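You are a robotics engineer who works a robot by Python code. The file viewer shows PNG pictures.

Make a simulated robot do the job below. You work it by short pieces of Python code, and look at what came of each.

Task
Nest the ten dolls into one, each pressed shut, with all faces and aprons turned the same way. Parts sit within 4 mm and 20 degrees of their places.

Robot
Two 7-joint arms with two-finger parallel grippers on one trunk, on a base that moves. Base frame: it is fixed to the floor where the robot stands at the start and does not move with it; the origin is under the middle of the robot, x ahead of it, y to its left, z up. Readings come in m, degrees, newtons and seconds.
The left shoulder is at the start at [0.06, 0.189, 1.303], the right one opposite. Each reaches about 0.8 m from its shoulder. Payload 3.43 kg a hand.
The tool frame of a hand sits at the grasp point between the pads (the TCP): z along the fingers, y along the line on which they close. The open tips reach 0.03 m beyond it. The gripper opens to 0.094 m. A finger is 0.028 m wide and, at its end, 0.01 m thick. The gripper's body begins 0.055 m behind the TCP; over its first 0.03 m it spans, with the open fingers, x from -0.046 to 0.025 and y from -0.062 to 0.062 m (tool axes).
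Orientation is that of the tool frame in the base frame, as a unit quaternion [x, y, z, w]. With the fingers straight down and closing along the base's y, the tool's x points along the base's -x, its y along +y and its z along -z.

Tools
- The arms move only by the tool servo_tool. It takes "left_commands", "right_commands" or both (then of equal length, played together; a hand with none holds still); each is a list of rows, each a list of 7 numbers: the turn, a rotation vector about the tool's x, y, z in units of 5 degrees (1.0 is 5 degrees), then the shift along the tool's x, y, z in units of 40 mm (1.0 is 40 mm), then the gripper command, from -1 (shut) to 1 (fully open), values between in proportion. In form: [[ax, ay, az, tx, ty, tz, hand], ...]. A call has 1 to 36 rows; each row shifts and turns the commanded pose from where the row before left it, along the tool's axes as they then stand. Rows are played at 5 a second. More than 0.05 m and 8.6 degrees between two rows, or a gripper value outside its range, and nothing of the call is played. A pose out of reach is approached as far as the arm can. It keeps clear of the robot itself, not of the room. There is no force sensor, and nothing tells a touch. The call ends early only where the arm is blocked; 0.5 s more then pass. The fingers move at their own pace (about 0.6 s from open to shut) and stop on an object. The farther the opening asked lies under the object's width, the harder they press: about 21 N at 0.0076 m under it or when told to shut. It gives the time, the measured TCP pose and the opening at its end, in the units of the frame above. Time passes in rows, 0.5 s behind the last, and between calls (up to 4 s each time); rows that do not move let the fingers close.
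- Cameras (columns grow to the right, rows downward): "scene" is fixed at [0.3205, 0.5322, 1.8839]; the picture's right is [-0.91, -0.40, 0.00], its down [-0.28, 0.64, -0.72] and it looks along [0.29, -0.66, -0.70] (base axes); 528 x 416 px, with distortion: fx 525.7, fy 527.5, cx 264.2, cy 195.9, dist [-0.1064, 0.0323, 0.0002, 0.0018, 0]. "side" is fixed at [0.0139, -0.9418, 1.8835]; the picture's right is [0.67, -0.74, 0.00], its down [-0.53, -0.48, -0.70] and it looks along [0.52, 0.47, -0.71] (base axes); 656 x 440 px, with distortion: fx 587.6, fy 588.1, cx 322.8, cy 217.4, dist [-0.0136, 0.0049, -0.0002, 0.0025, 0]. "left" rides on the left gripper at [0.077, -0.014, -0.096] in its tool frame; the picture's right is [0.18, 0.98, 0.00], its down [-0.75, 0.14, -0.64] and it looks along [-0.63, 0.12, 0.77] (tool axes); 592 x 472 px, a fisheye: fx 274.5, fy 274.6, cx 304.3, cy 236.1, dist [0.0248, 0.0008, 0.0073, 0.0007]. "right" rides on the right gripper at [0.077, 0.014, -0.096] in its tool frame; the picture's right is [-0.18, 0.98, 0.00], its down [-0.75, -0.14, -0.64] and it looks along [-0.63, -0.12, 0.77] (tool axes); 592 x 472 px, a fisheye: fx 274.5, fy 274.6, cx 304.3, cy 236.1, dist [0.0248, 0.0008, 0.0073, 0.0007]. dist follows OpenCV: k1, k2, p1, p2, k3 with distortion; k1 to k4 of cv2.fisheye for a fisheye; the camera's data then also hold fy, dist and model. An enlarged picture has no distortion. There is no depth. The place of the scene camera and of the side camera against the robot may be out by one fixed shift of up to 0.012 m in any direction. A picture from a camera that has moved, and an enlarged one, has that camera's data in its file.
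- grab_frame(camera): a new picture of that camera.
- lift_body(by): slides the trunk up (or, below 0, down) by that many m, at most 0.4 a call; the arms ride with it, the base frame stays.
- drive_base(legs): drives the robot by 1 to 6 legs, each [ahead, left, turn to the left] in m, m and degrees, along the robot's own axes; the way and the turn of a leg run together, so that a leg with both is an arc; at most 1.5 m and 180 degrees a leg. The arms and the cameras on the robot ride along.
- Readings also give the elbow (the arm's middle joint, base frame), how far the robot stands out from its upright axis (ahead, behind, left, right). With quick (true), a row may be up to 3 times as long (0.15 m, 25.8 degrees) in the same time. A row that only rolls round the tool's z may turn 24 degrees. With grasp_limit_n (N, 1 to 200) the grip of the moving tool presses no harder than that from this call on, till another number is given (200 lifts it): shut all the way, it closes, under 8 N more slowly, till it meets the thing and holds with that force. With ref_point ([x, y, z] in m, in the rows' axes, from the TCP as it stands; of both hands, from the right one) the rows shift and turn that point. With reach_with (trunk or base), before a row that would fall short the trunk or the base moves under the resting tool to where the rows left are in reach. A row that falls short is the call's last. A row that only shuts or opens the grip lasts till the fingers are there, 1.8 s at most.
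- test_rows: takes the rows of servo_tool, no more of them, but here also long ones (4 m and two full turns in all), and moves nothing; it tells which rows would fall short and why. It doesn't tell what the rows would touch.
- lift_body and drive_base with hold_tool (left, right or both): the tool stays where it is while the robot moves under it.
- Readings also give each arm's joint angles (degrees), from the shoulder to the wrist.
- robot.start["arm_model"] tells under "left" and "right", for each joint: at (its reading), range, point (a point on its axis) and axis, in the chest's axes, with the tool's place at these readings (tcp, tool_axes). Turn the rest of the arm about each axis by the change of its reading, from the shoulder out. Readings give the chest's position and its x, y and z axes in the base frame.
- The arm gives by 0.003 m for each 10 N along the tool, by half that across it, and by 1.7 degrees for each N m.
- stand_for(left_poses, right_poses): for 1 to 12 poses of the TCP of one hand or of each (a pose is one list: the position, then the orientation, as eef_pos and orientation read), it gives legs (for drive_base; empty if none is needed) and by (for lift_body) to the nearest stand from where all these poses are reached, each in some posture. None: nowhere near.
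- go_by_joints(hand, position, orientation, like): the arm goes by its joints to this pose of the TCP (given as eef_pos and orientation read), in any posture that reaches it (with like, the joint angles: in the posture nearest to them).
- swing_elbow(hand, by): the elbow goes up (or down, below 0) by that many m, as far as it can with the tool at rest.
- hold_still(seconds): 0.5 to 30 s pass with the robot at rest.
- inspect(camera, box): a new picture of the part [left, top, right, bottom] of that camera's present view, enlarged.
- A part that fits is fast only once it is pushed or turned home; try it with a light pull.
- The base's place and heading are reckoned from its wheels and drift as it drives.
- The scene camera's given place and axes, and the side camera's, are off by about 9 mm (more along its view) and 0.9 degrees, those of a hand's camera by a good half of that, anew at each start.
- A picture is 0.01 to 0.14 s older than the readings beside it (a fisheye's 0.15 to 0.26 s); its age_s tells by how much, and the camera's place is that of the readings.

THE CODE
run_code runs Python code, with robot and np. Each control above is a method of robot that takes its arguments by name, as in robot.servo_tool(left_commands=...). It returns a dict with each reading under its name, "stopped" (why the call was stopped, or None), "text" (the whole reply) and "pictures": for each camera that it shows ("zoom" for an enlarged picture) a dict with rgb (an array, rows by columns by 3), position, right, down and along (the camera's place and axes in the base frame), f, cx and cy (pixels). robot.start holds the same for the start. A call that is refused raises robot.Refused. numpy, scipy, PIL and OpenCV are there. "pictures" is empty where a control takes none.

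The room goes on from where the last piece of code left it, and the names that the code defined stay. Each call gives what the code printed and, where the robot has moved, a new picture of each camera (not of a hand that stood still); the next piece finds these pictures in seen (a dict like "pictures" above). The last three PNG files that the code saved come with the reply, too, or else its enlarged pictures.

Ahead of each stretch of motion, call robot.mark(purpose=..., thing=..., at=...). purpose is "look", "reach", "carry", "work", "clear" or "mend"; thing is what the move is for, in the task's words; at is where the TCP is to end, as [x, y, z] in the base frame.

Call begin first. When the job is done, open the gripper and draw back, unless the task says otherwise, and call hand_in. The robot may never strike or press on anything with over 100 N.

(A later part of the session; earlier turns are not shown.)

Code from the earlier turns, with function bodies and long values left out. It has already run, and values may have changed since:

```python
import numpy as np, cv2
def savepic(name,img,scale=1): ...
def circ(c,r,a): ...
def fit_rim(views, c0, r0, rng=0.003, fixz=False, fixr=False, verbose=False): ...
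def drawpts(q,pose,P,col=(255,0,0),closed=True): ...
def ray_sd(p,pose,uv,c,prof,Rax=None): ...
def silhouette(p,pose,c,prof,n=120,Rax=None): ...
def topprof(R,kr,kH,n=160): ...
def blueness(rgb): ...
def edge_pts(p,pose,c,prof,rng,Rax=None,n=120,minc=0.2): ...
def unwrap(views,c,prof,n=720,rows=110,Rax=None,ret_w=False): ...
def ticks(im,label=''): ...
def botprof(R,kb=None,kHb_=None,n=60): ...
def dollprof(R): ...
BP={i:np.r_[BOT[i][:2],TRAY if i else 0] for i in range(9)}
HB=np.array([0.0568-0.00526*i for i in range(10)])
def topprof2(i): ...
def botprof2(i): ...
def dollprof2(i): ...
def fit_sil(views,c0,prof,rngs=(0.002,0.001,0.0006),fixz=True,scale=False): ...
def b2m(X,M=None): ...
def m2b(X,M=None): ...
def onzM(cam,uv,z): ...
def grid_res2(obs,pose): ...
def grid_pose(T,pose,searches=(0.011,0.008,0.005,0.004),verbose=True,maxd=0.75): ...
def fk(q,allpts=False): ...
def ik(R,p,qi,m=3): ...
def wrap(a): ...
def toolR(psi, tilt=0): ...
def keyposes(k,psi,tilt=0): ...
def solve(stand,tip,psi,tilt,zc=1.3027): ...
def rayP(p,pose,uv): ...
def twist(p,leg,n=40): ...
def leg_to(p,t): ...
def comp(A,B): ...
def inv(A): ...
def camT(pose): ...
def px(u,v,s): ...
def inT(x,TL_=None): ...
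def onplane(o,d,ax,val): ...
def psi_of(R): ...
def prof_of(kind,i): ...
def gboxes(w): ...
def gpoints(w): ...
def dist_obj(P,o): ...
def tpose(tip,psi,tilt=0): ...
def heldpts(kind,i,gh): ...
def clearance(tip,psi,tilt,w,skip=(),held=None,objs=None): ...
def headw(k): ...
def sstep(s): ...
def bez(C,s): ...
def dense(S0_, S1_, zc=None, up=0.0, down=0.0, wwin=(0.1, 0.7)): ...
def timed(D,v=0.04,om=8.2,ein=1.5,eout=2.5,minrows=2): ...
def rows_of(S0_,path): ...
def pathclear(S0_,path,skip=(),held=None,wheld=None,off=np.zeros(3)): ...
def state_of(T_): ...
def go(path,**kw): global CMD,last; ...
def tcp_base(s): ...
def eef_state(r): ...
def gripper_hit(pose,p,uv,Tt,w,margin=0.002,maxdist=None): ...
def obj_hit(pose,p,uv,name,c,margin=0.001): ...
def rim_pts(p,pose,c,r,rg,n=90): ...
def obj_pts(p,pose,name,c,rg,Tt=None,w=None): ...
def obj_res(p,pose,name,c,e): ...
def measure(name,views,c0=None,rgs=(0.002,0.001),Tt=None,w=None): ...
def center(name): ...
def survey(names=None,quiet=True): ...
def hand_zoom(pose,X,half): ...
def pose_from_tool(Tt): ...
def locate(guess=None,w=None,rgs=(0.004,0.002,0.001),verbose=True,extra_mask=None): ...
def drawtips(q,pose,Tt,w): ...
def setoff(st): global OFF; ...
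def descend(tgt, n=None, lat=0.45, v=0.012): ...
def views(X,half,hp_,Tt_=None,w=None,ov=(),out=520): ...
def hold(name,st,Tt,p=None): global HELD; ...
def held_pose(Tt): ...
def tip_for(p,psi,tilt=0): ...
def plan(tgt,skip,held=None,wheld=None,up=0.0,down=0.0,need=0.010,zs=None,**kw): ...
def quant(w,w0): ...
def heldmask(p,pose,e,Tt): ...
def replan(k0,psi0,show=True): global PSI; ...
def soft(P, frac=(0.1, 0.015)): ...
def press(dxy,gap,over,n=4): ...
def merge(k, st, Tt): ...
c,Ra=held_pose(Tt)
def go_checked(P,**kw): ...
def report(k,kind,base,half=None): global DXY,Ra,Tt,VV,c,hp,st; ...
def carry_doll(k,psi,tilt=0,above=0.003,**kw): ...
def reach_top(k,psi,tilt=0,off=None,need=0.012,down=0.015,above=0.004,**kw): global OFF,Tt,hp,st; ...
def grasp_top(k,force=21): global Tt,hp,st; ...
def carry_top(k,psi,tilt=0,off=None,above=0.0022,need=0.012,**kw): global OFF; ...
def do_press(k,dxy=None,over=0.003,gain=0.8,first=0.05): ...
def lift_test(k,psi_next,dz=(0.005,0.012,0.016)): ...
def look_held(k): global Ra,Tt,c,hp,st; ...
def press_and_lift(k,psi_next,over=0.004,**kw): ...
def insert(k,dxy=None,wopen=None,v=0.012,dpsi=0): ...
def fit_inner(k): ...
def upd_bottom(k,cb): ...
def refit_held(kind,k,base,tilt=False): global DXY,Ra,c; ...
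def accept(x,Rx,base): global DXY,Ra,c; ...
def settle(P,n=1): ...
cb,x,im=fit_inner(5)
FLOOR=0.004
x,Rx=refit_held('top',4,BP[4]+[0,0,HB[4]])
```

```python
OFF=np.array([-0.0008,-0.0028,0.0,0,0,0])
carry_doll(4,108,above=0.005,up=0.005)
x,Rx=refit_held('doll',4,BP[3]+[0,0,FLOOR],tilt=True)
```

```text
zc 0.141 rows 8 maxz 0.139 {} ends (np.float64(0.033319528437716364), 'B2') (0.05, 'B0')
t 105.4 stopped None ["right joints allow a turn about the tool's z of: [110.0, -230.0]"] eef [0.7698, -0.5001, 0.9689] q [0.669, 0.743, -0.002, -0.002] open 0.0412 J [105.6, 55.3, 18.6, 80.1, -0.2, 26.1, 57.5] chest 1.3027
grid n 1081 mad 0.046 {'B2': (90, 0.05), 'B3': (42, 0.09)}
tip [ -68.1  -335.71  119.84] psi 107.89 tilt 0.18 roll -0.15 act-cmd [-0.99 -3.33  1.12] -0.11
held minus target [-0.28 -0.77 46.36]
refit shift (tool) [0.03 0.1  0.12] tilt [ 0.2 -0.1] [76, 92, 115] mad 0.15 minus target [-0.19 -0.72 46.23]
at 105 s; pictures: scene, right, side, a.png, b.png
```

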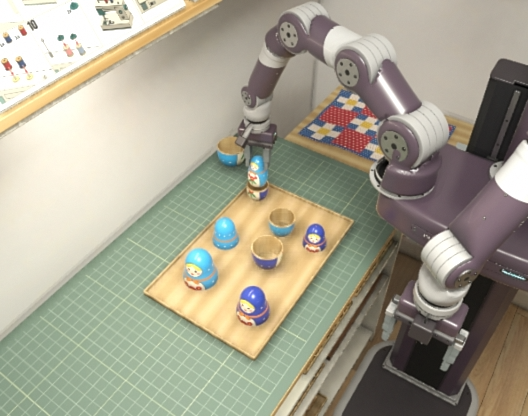

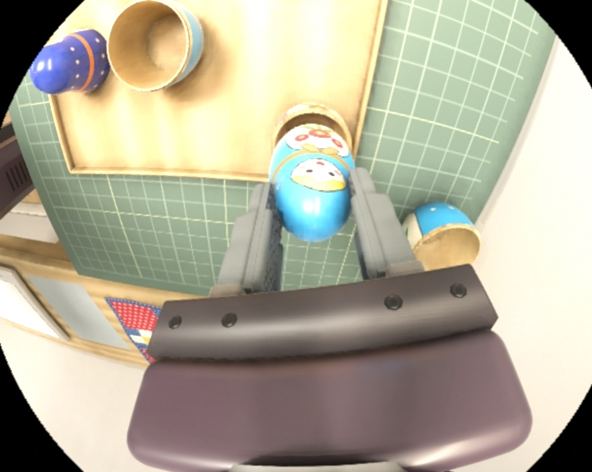

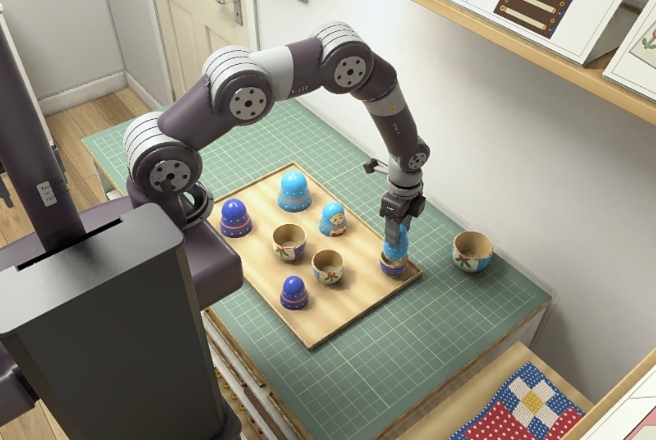

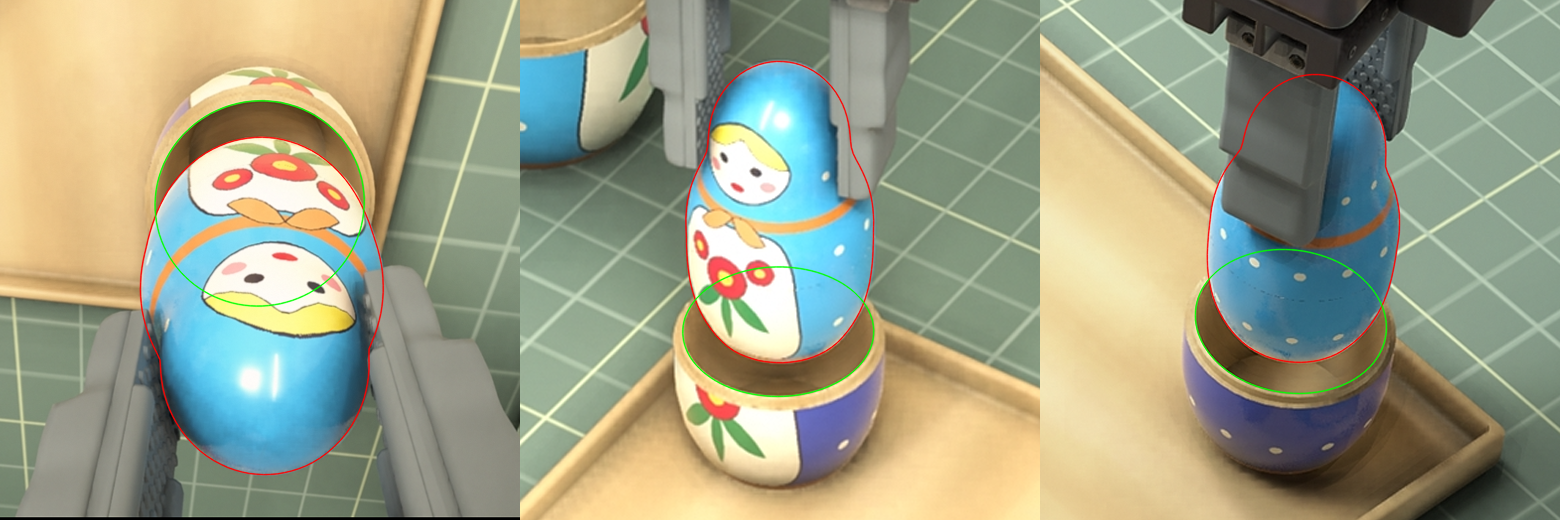

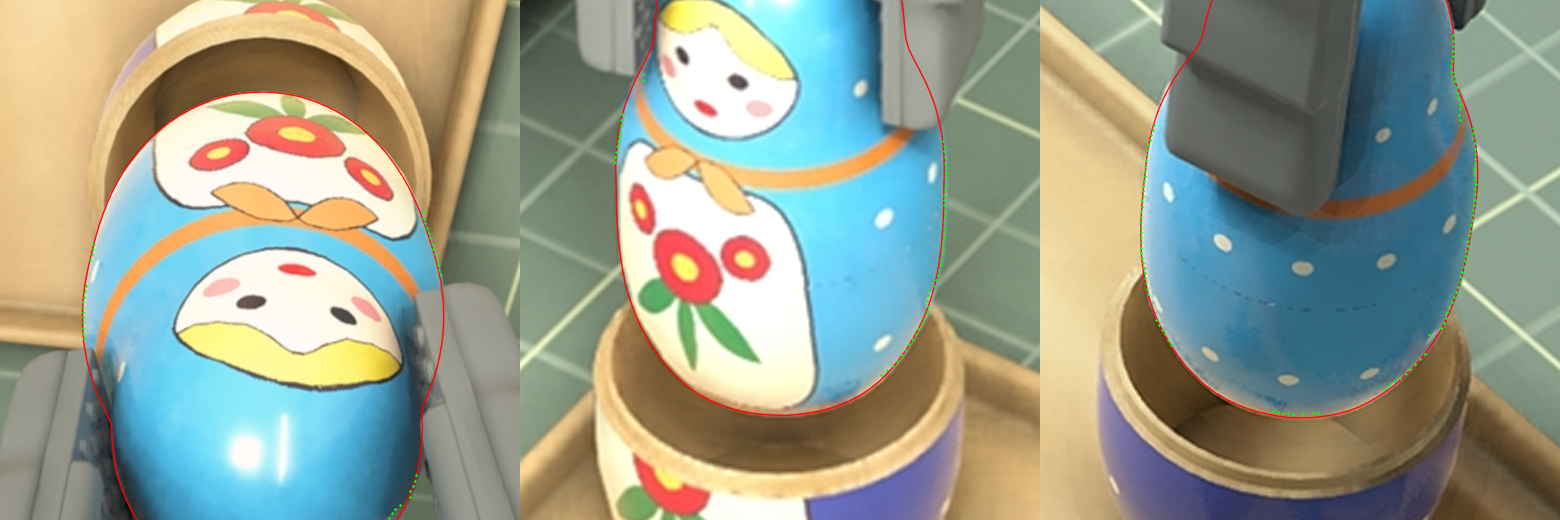

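```python
insert(4,dxy=DXY[:2]*0.7)
reach_top(3,70,off=[-0.0008,-0.0028,0.0003])
cb,x,im=fit_inner(4);savepic('b',im,1.6)
```

```text
t 107.0 stopped None ["right joints allow a turn about the tool's z of: [110.0, -230.0]"] eef [0.7708, -0.4983, 0.9218] q [0.669, 0.743, -0.002, -0.002] open 0.0412 J [105.4, 62.9, 18.9, 74.5, -0.2, 23.7, 57.6] chest 1.3028
eef-expected [1.  2.8 0.3]
t 107.6 stopped None ["right joints allow a turn about the tool's z of: [110.0, -230.0]"] eef [0.7706, -0.4976, 0.9214] q [0.669, 0.743, -0.002, -0.002] open 0.0553 J [105.4, 62.9, 19.1, 74.6, -0.3, 23.5, 57.7] chest 1.3027
zc 0.114 rows 10 maxz 0.113 {} ends (0.05, 'B0') (np.float64(0.030387069290224784), 'B2')
t 110.7 stopped None ["right joints allow a turn about the tool's z of: [70.0, -270.0]"] eef [0.5597, -0.3851, 0.9247] q [0.873, 0.487, -0.002, -0.001] open 0.0613 J [103.5, 41.2, 45.5, 113.4, 0.2, -20.0, 96.8] chest 1.3029
grid n 433 mad 0.019 {'B2': (73, 0.06), 'T3': (35, 0.24)}
tip [-297.56 -266.57   75.14] psi 70.20 tilt 0.30 roll -0.13 act-cmd [ 0.04 -3.62 -0.58] 0.2
T3 d=-0.2,-0.0 e=0.19 n=[25, 45]; B3 d=-0.1,-0.1 e=0.11 n=[54, 43]; B2 d=-0.2,-0.2 e=0.10 n=[76, 64]
bottom moved [-0.14 -0.01  0.  ] [53, 41] inner off [ 0.91 -0.28  4.05] [70, 73]
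at 111 s; pictures: scene, right, side, a.png, b.png
```

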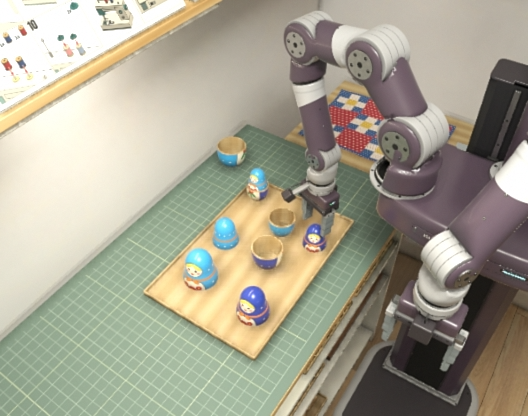

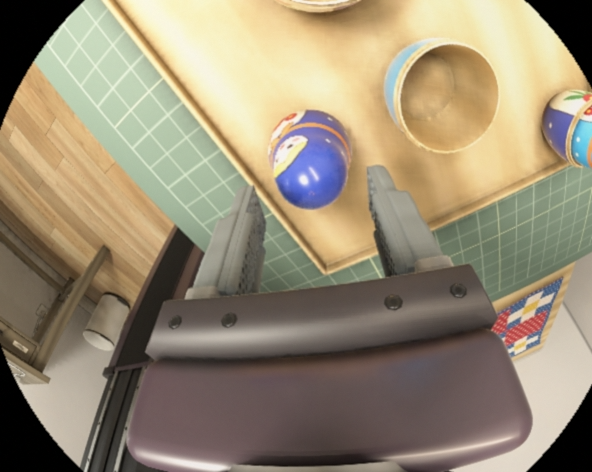

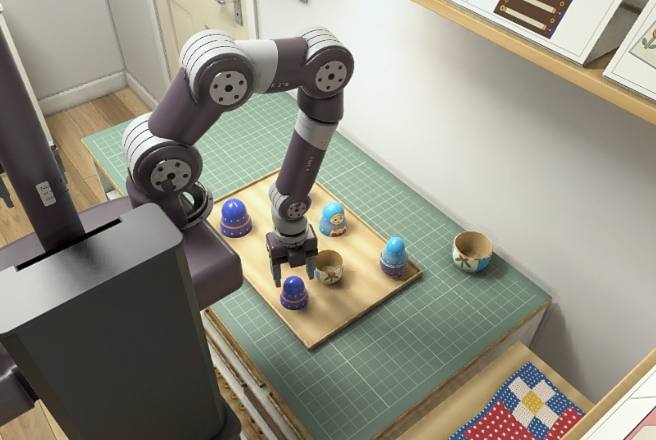

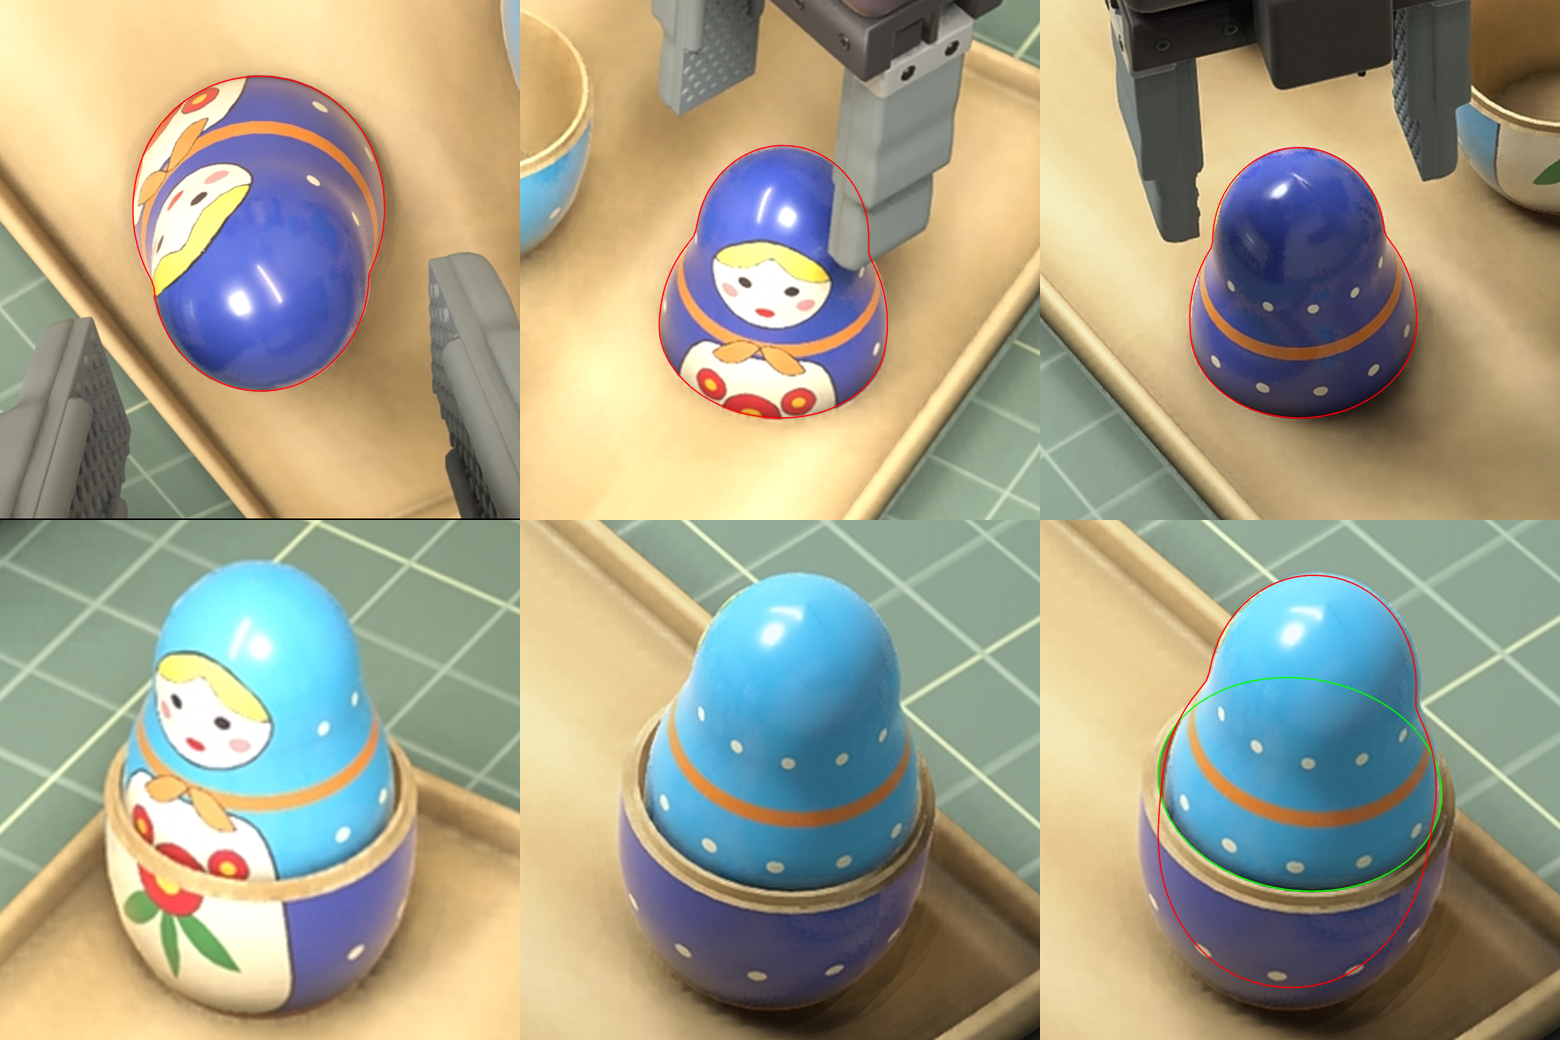

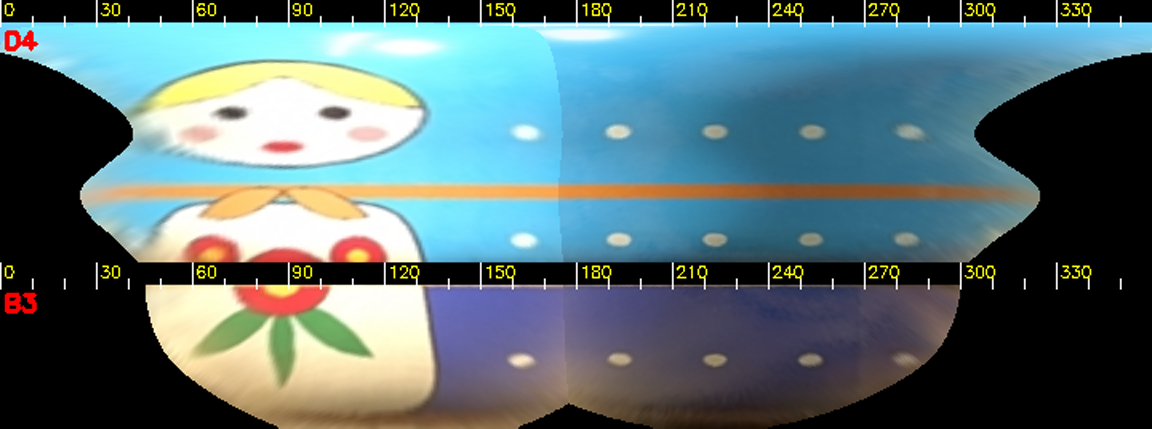

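```python
grasp_top(3,21)
carry_top(3,49,off=[-0.0006,-0.003,0.0002],up=0.01,above=0.003)
x,Rx=refit_held('top',3,BP[3]+[0,0,HB[3]])
```

```text
t 113.1 stopped None ["right joints allow a turn about the tool's z of: [70.0, -270.0]"] eef [0.5597, -0.382, 0.8894] q [0.873, 0.487, -0.002, 0.0] open 0.0474 J [102.8, 48.4, 46.9, 106.9, 0.4, -22.1, 97.3] chest 1.303
opening 0.0474 head 0.0492
grid n 318 mad 0.016 {'B2': (71, 0.05)}
tip [-298.68 -264.66   40.22] psi 70.19 tilt 0.37 roll -0.29 act-cmd [-0.24 -2.54  1.07] 0.19
held rel (tool) mm [-0.7   0.8  35.12]
zc 0.151 rows 12 maxz 0.149 {'B2': (22.7, 0.0)} ends (np.float64(0.02272733016084812), 'B2') (0.05, 'B0')
[[-67.0, -331.0, 138.0, 49.0], [-67.0, -331.0, 110.0, 49.0], [-67.0, -331.0, 93.0, 49.0], [-67.0, -331.0, 87.0, 49.0], [-67.0, -331.0, 87.0, 49.0], [-67.0, -331.0, 87.0, 49.0], [-67.0, -331.0, 87.0, 49.0]]
t 116.5 stopped None ["right joints allow a turn about the tool's z of: [50.0, -280.0]"] eef [0.7705, -0.5001, 0.9365] q [0.948, 0.319, -0.003, 0.0] open 0.0474 J [105.5, 60.6, 19.1, 75.9, -0.6, 24.6, 116.6] chest 1.3033
grid n 657 mad 0.031 {'B0': (61, 0.1), 'B1': (89, 0.3), 'B2': (90, 0.05)}
tip [ -67.5  -336.16   88.19] psi 49.12 tilt 0.54 roll -0.06 act-cmd [-0.31 -5.04  0.95] 0.12
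held minus target [ 0.05 -2.27  6.95]
refit shift (tool) [-0.01 -0.06  0.06] tilt [ 0. -0.] [41, 91, 133] mad 0.14 minus target [-0.01 -2.24  6.9 ]
at 117 s; pictures: scene, right, side, a.png, b.png
```

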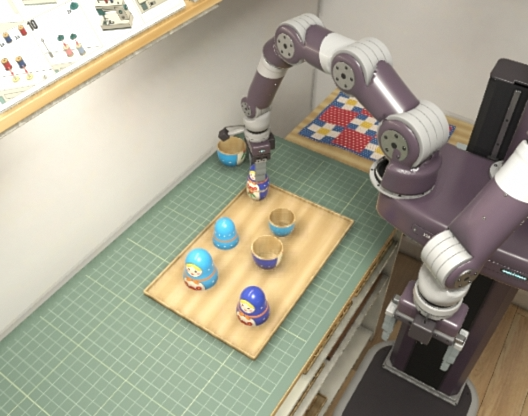

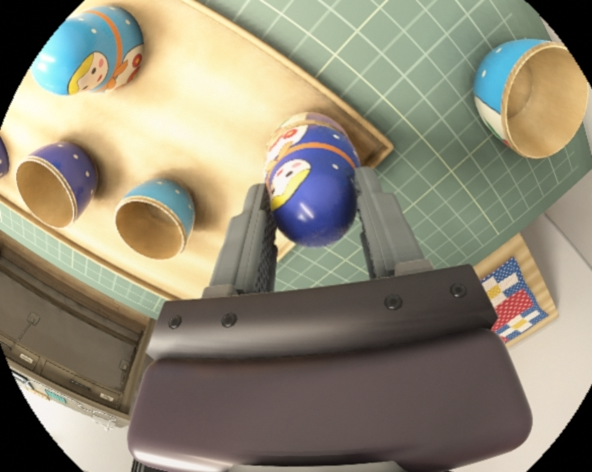

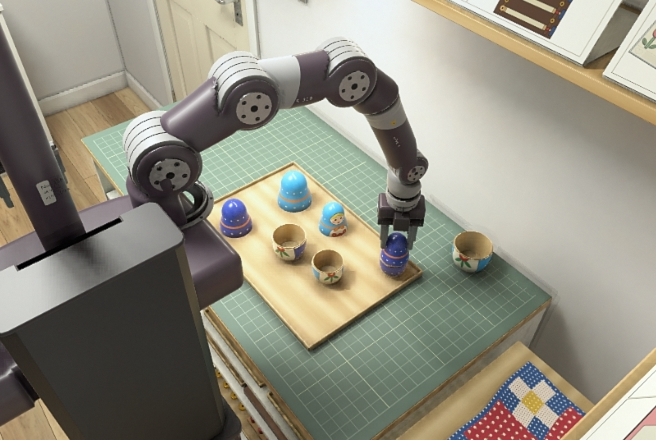

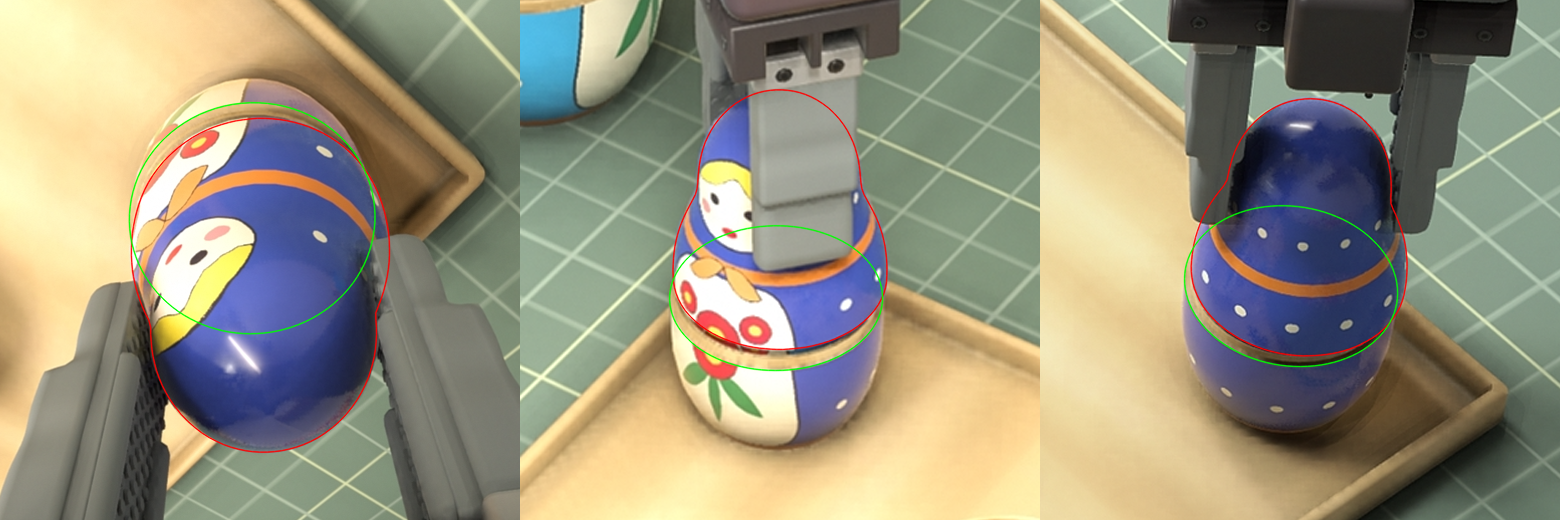

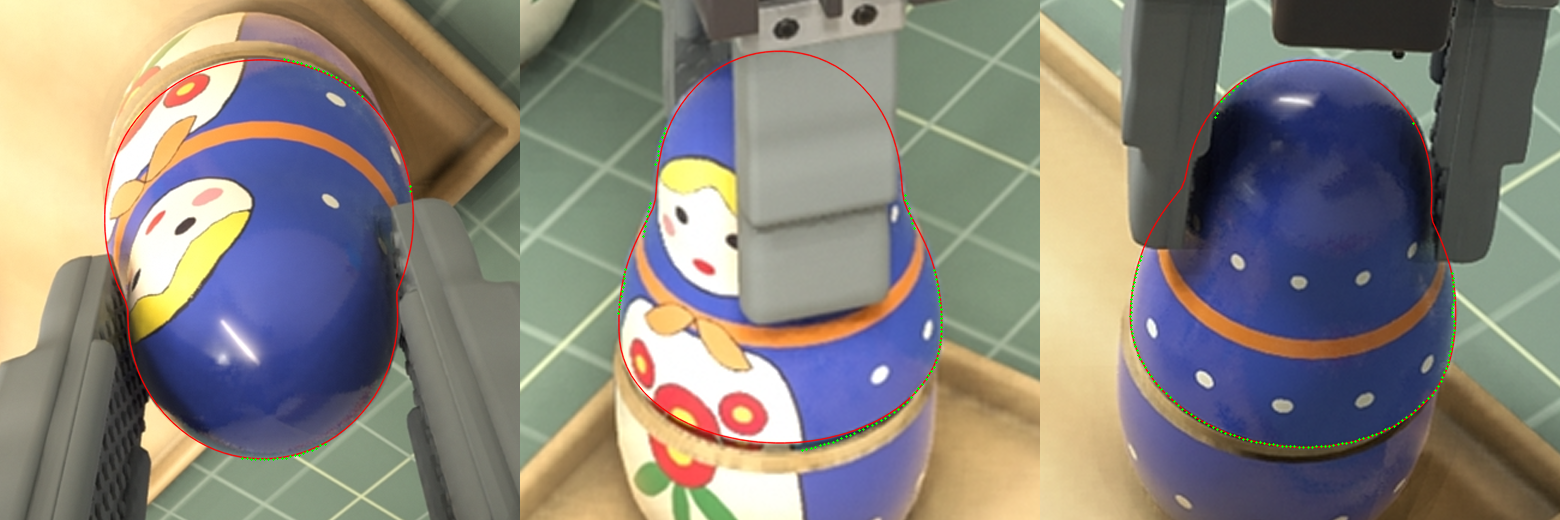

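```python
press_and_lift(3,206,dxy=[0.0,0.0014],first=0.02)
```

```text
t 118.0 stopped None ["right joints allow a turn about the tool's z of: [50.0, -290.0]"] eef [0.7714, -0.497, 0.9307] q [0.948, 0.319, -0.004, 0.001] open 0.0474 J [105.0, 62.0, 19.0, 74.7, -1.0, 24.4, 117.5] chest 1.3043
grid n 646 mad 0.031 {'B0': (59, 0.1), 'B1': (82, 0.32), 'B2': (90, 0.06)}
tip [ -67.39 -333.79   81.31] psi 49.08 tilt 0.60 roll 0.10 act-cmd [-0.2  -4.07  5.03] 0.08
held minus target [0.2  0.01 0.08]
t 118.9 stopped None ["right joints allow a turn about the tool's z of: [50.0, -280.0]"] eef [0.7705, -0.497, 0.9421] q [0.948, 0.319, -0.002, 0.0] open 0.0476 J [105.1, 59.8, 19.3, 76.4, -0.6, 24.7, 117.0] chest 1.3036
grid n 666 mad 0.033 {'B0': (56, 0.1), 'B1': (88, 0.31), 'B2': (90, 0.05)}
tip [ -67.34 -333.23   90.11] psi 49.13 tilt 0.50 roll 0.00 act-cmd [-0.15 -3.51 -2.17] 0.13
underside at 8.882267915817511
T0 d=0.0,-0.0 e=0.13 n=[53, 99]; T1 d=-0.2,-0.3 e=0.14 n=[28, 50]; B1 d=-0.1,-0.1 e=0.10 n=[90, 90]; T2 d=-0.0,-0.2 e=0.16 n=[81, 69]; B2 d=-0.1,-0.1 e=0.10 n=[88, 90]
at 119 s; pictures: scene, right, side, p.png, a.png
```

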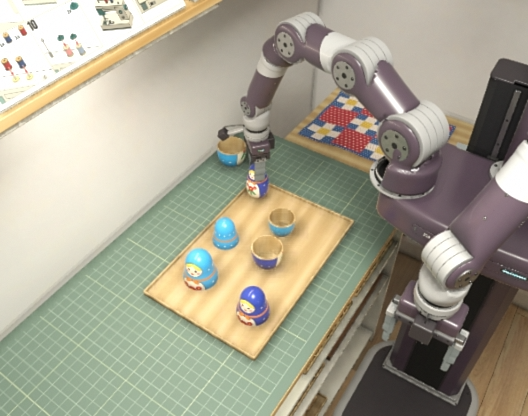

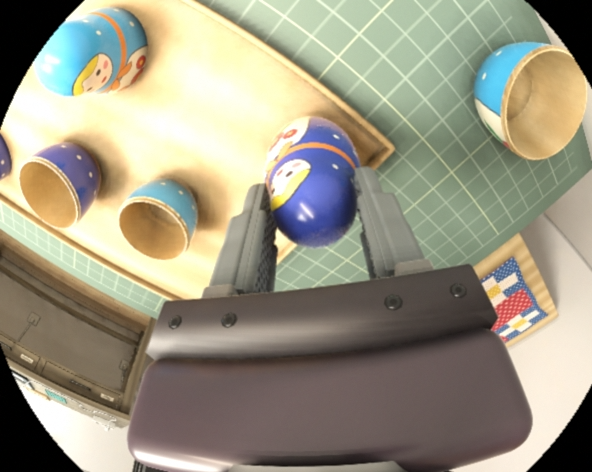

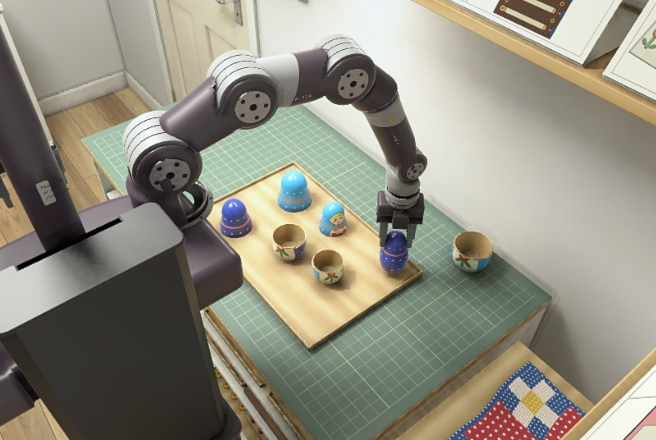

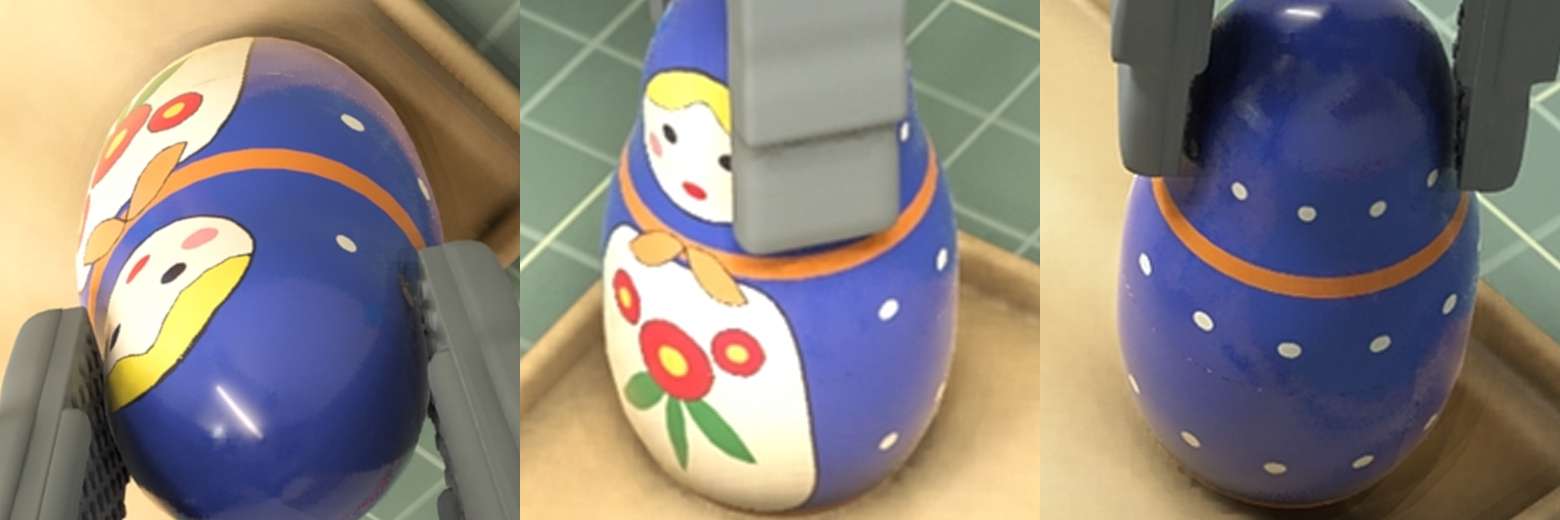

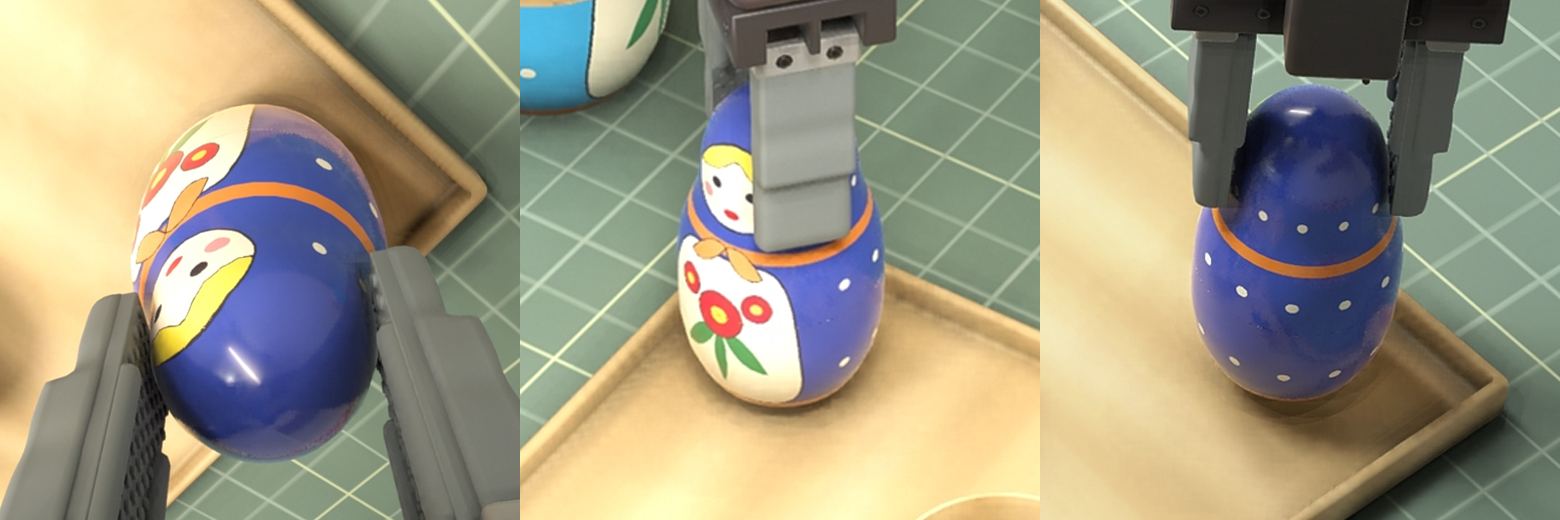

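```python
OFF=np.array([-0.0003,-0.002,0.0,0,0,0])
carry_doll(3,206,above=0.005,up=0.005)
x,Rx=refit_held('doll',3,BP[2]+[0,0,FLOOR],tilt=True)
```

```text
zc 0.158 rows 23 maxz 0.156 {} ends (0.05, 'B0') (0.05, 'B1')
t 124.6 stopped None ["right joints allow a turn about the tool's z of: [360.0, -300.0]"] eef [0.6565, -0.3963, 0.9851] q [-0.121, 0.993, -0.001, -0.001] open 0.0476 J [97.6, 35.0, 33.6, 108.6, -2.1, 2.8, -30.7] chest 1.3037
grid n 836 mad 0.046 {'B1': (86, 0.2), 'B2': (36, 0.09)}
tip [-199.11 -257.15  135.47] psi 205.83 tilt 0.01 roll -0.01 act-cmd [-0.75 -0.55 -0.31] -0.17
held minus target [-0.43  1.44 50.23]
refit shift (tool) [-0.22 -0.57 -0.27] tilt [-0.3 -0.4] [50, 75, 44] mad 0.1 minus target [2.00e-02 1.03e+00 5.05e+01]
at 125 s; pictures: scene, right, side, a.png, b.png
```

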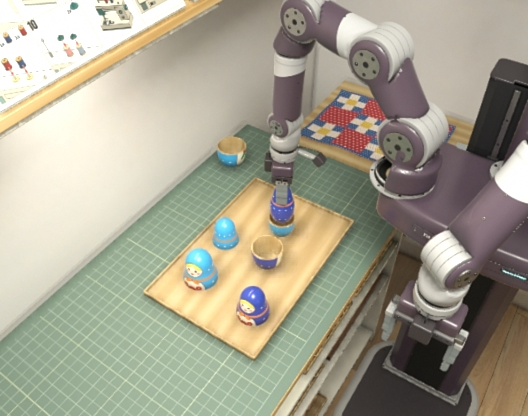

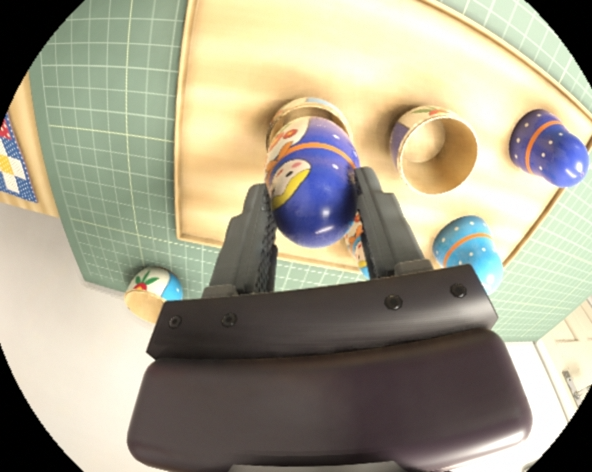

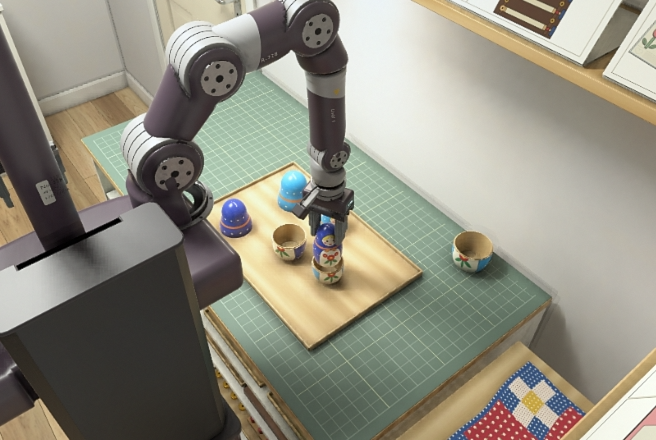

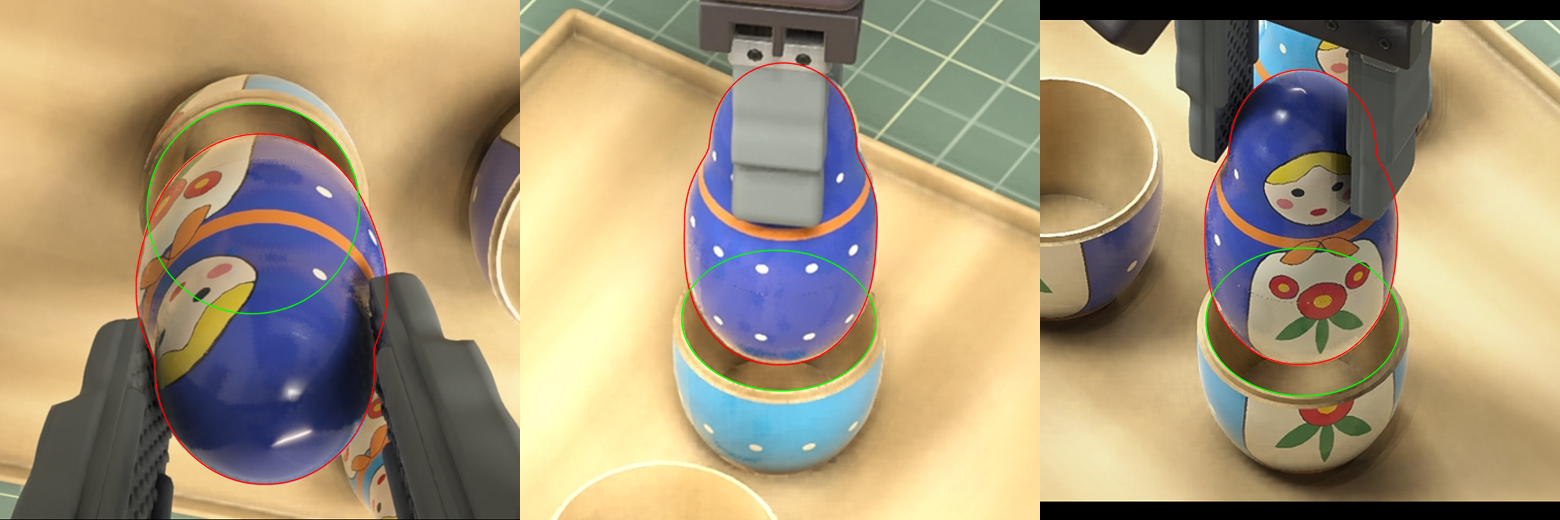

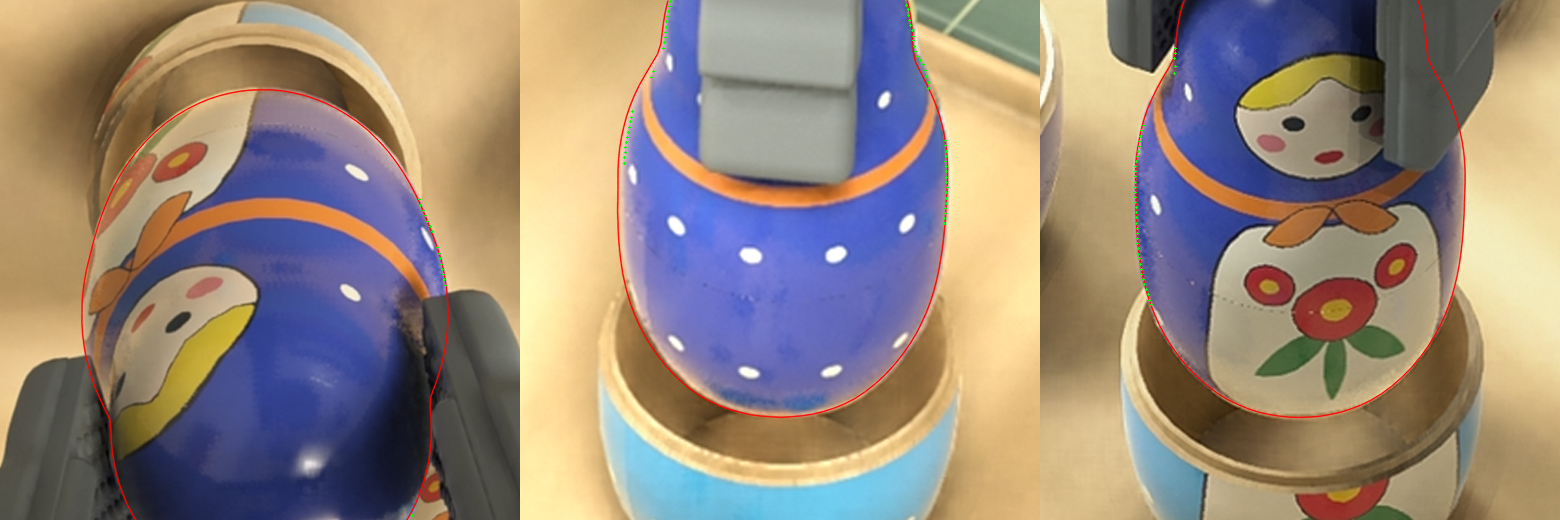

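```python
insert(3,dxy=[-0.0002,0.0006])
reach_top(2,170,off=[-0.0005,-0.0018,0.0002])
cb,x,im=fit_inner(3);savepic('b',im,1.6)
```

```text
t 126.6 stopped None ["right joints allow a turn about the tool's z of: [360.0, -300.0]"] eef [0.6578, -0.3981, 0.934] q [-0.121, 0.993, 0.0, -0.001] open 0.0476 J [97.9, 46.1, 32.1, 104.3, 1.5, -2.5, -34.6] chest 1.304
eef-expected [0.8 0.1 0.8]
t 127.1 stopped None ["right joints allow a turn about the tool's z of: [360.0, -300.0]"] eef [0.658, -0.3985, 0.934] q [-0.121, 0.993, 0.0, -0.002] open 0.061 J [98.0, 46.2, 32.0, 104.3, 1.9, -2.4, -35.1] chest 1.3041
zc 0.131 rows 9 maxz 0.130 {} ends (np.float64(0.04229420541704495), 'B1') (0.05, 'B1')
t 130.0 stopped None ["right joints allow a turn about the tool's z of: [150.0, -190.0]"] eef [0.7853, -0.3068, 0.9325] q [0.19, 0.982, -0.001, 0.0] open 0.0675 J [79.9, 57.2, 20.5, 85.0, -0.3, 17.2, 21.0] chest 1.3004
grid n 896 mad 0.044 {'T0': (69, 0.4), 'T2': (55, 0.12), 'B2': (52, 0.05)}
tip [ -93.02 -144.06   83.17] psi 170.11 tilt 0.13 roll -0.04 act-cmd [-0.61 -1.51 -1.24] 0.11
T2 d=-0.1,-0.2 e=0.15 n=[70, 51]; B2 d=-0.1,-0.1 e=0.11 n=[50, 46]; B1 d=-0.1,-0.1 e=0.09 n=[90, 90]
bottom moved [-0.12 -0.08  0.  ] [50, 45] inner off [-0.39 -0.7   4.11] [65, 62]
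at 130 s; pictures: scene, right, side, a.png, b.png
```

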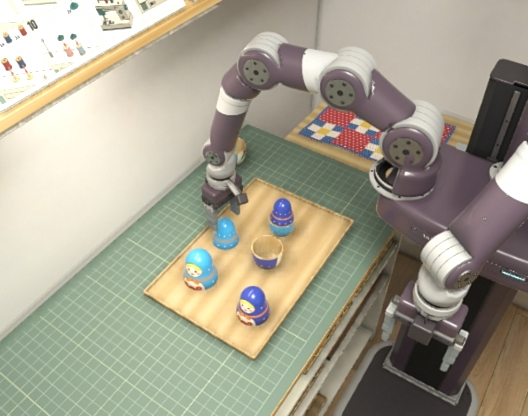

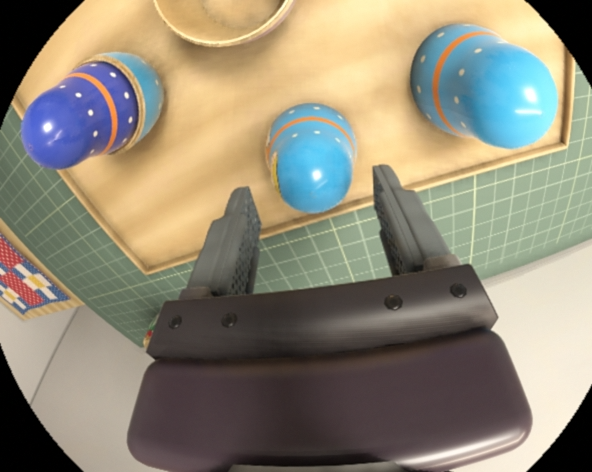

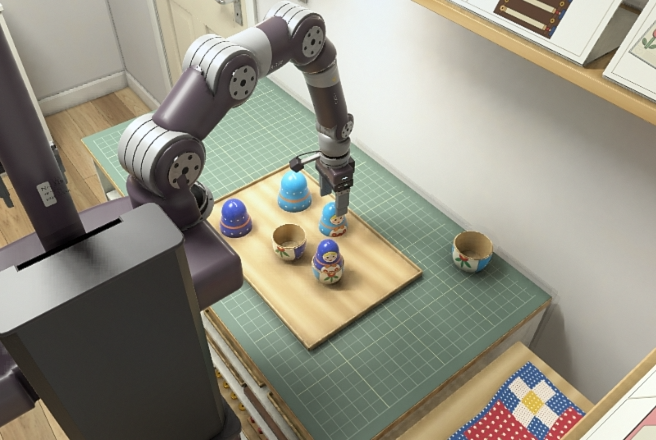

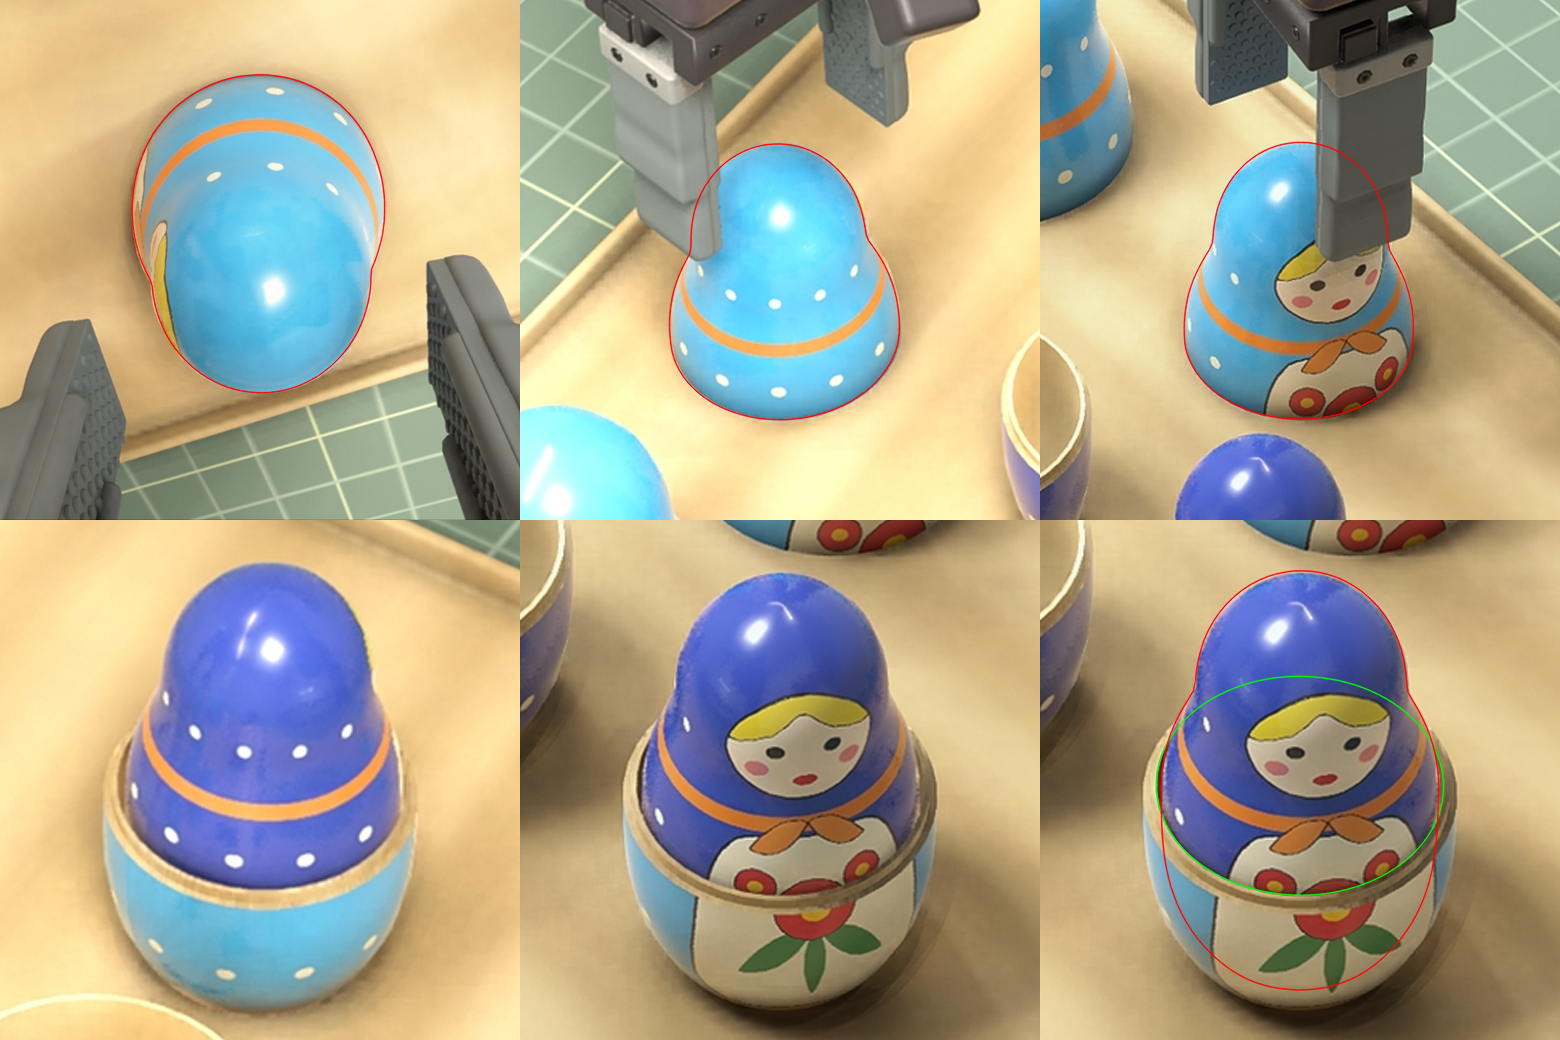

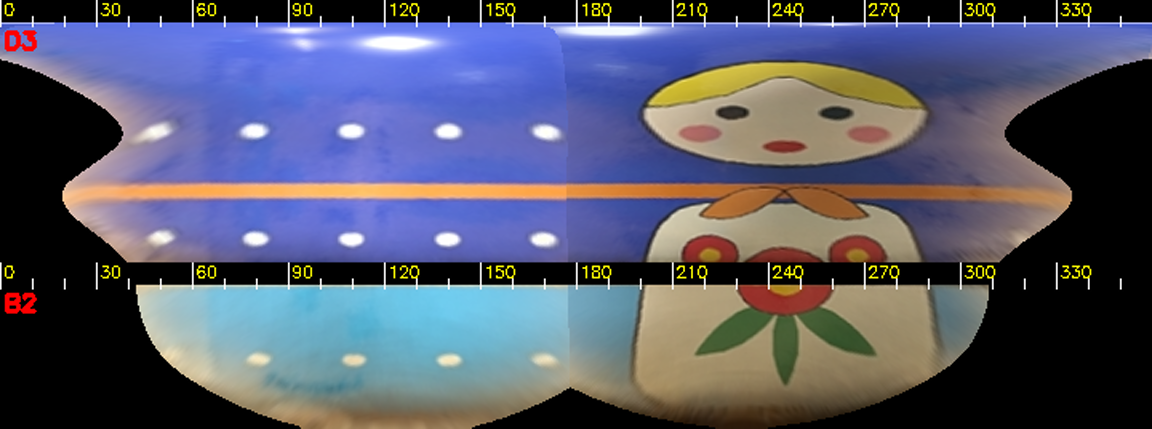

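```python
grasp_top(2,21)
carry_top(2,156,off=[-0.0004,-0.0028,0.0],up=0.03,above=0.003)
x,Rx=refit_held('top',2,BP[2]+[0,0,HB[2]])
```

```text
t 132.1 stopped None ["right joints allow a turn about the tool's z of: [150.0, -190.0]"] eef [0.7872, -0.3083, 0.8916] q [0.19, 0.982, -0.001, -0.001] open 0.0537 J [80.0, 64.2, 20.5, 79.4, -0.6, 15.9, 21.2] chest 1.3004
opening 0.0537 head 0.0556
grid n 466 mad 0.027 {'T0': (72, 0.27), 'B2': (53, 0.06)}
tip [ -91.78 -144.7    43.55] psi 170.10 tilt 0.04 roll -0.17 act-cmd [ 0.52 -1.87 -0.55] 0.1
held rel (tool) mm [ 1.2   0.27 38.45]
zc 0.168 rows 11 maxz 0.167 {} ends (0.05, 'B1') (np.float64(0.03959893968558482), 'B1')
[[-197.0, -256.0, 144.0, 156.0], [-197.0, -256.0, 117.0, 156.0], [-197.0, -256.0, 101.0, 156.0], [-197.0, -256.0, 96.0, 156.0], [-197.0, -256.0, 96.0, 156.0], [-197.0, -256.0, 96.0, 156.0], [-197.0, -256.0, 96.0, 156.0]]
t 135.4 stopped None ["right joints allow a turn about the tool's z of: [310.0, -350.0]"] eef [0.6598, -0.3972, 0.9463] q [0.309, 0.951, -0.001, -0.002] open 0.0537 J [97.6, 39.6, 38.3, 101.4, -7.7, 0.8, 24.7] chest 1.3004
grid n 788 mad 0.032 {'B1': (87, 0.15)}
tip [-197.41 -257.68   97.09] psi 156.12 tilt -0.00 roll -0.12 act-cmd [-0.63 -1.77  1.07] 0.12
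held minus target [-0.27  0.96  7.27]
refit shift (tool) [-0.23 -0.11  0.04] tilt [-0.  0.] [127, 152, 74] mad 0.19 minus target [-0.1   0.76  7.22]
at 135 s; pictures: scene, right, side, a.png, b.png
```

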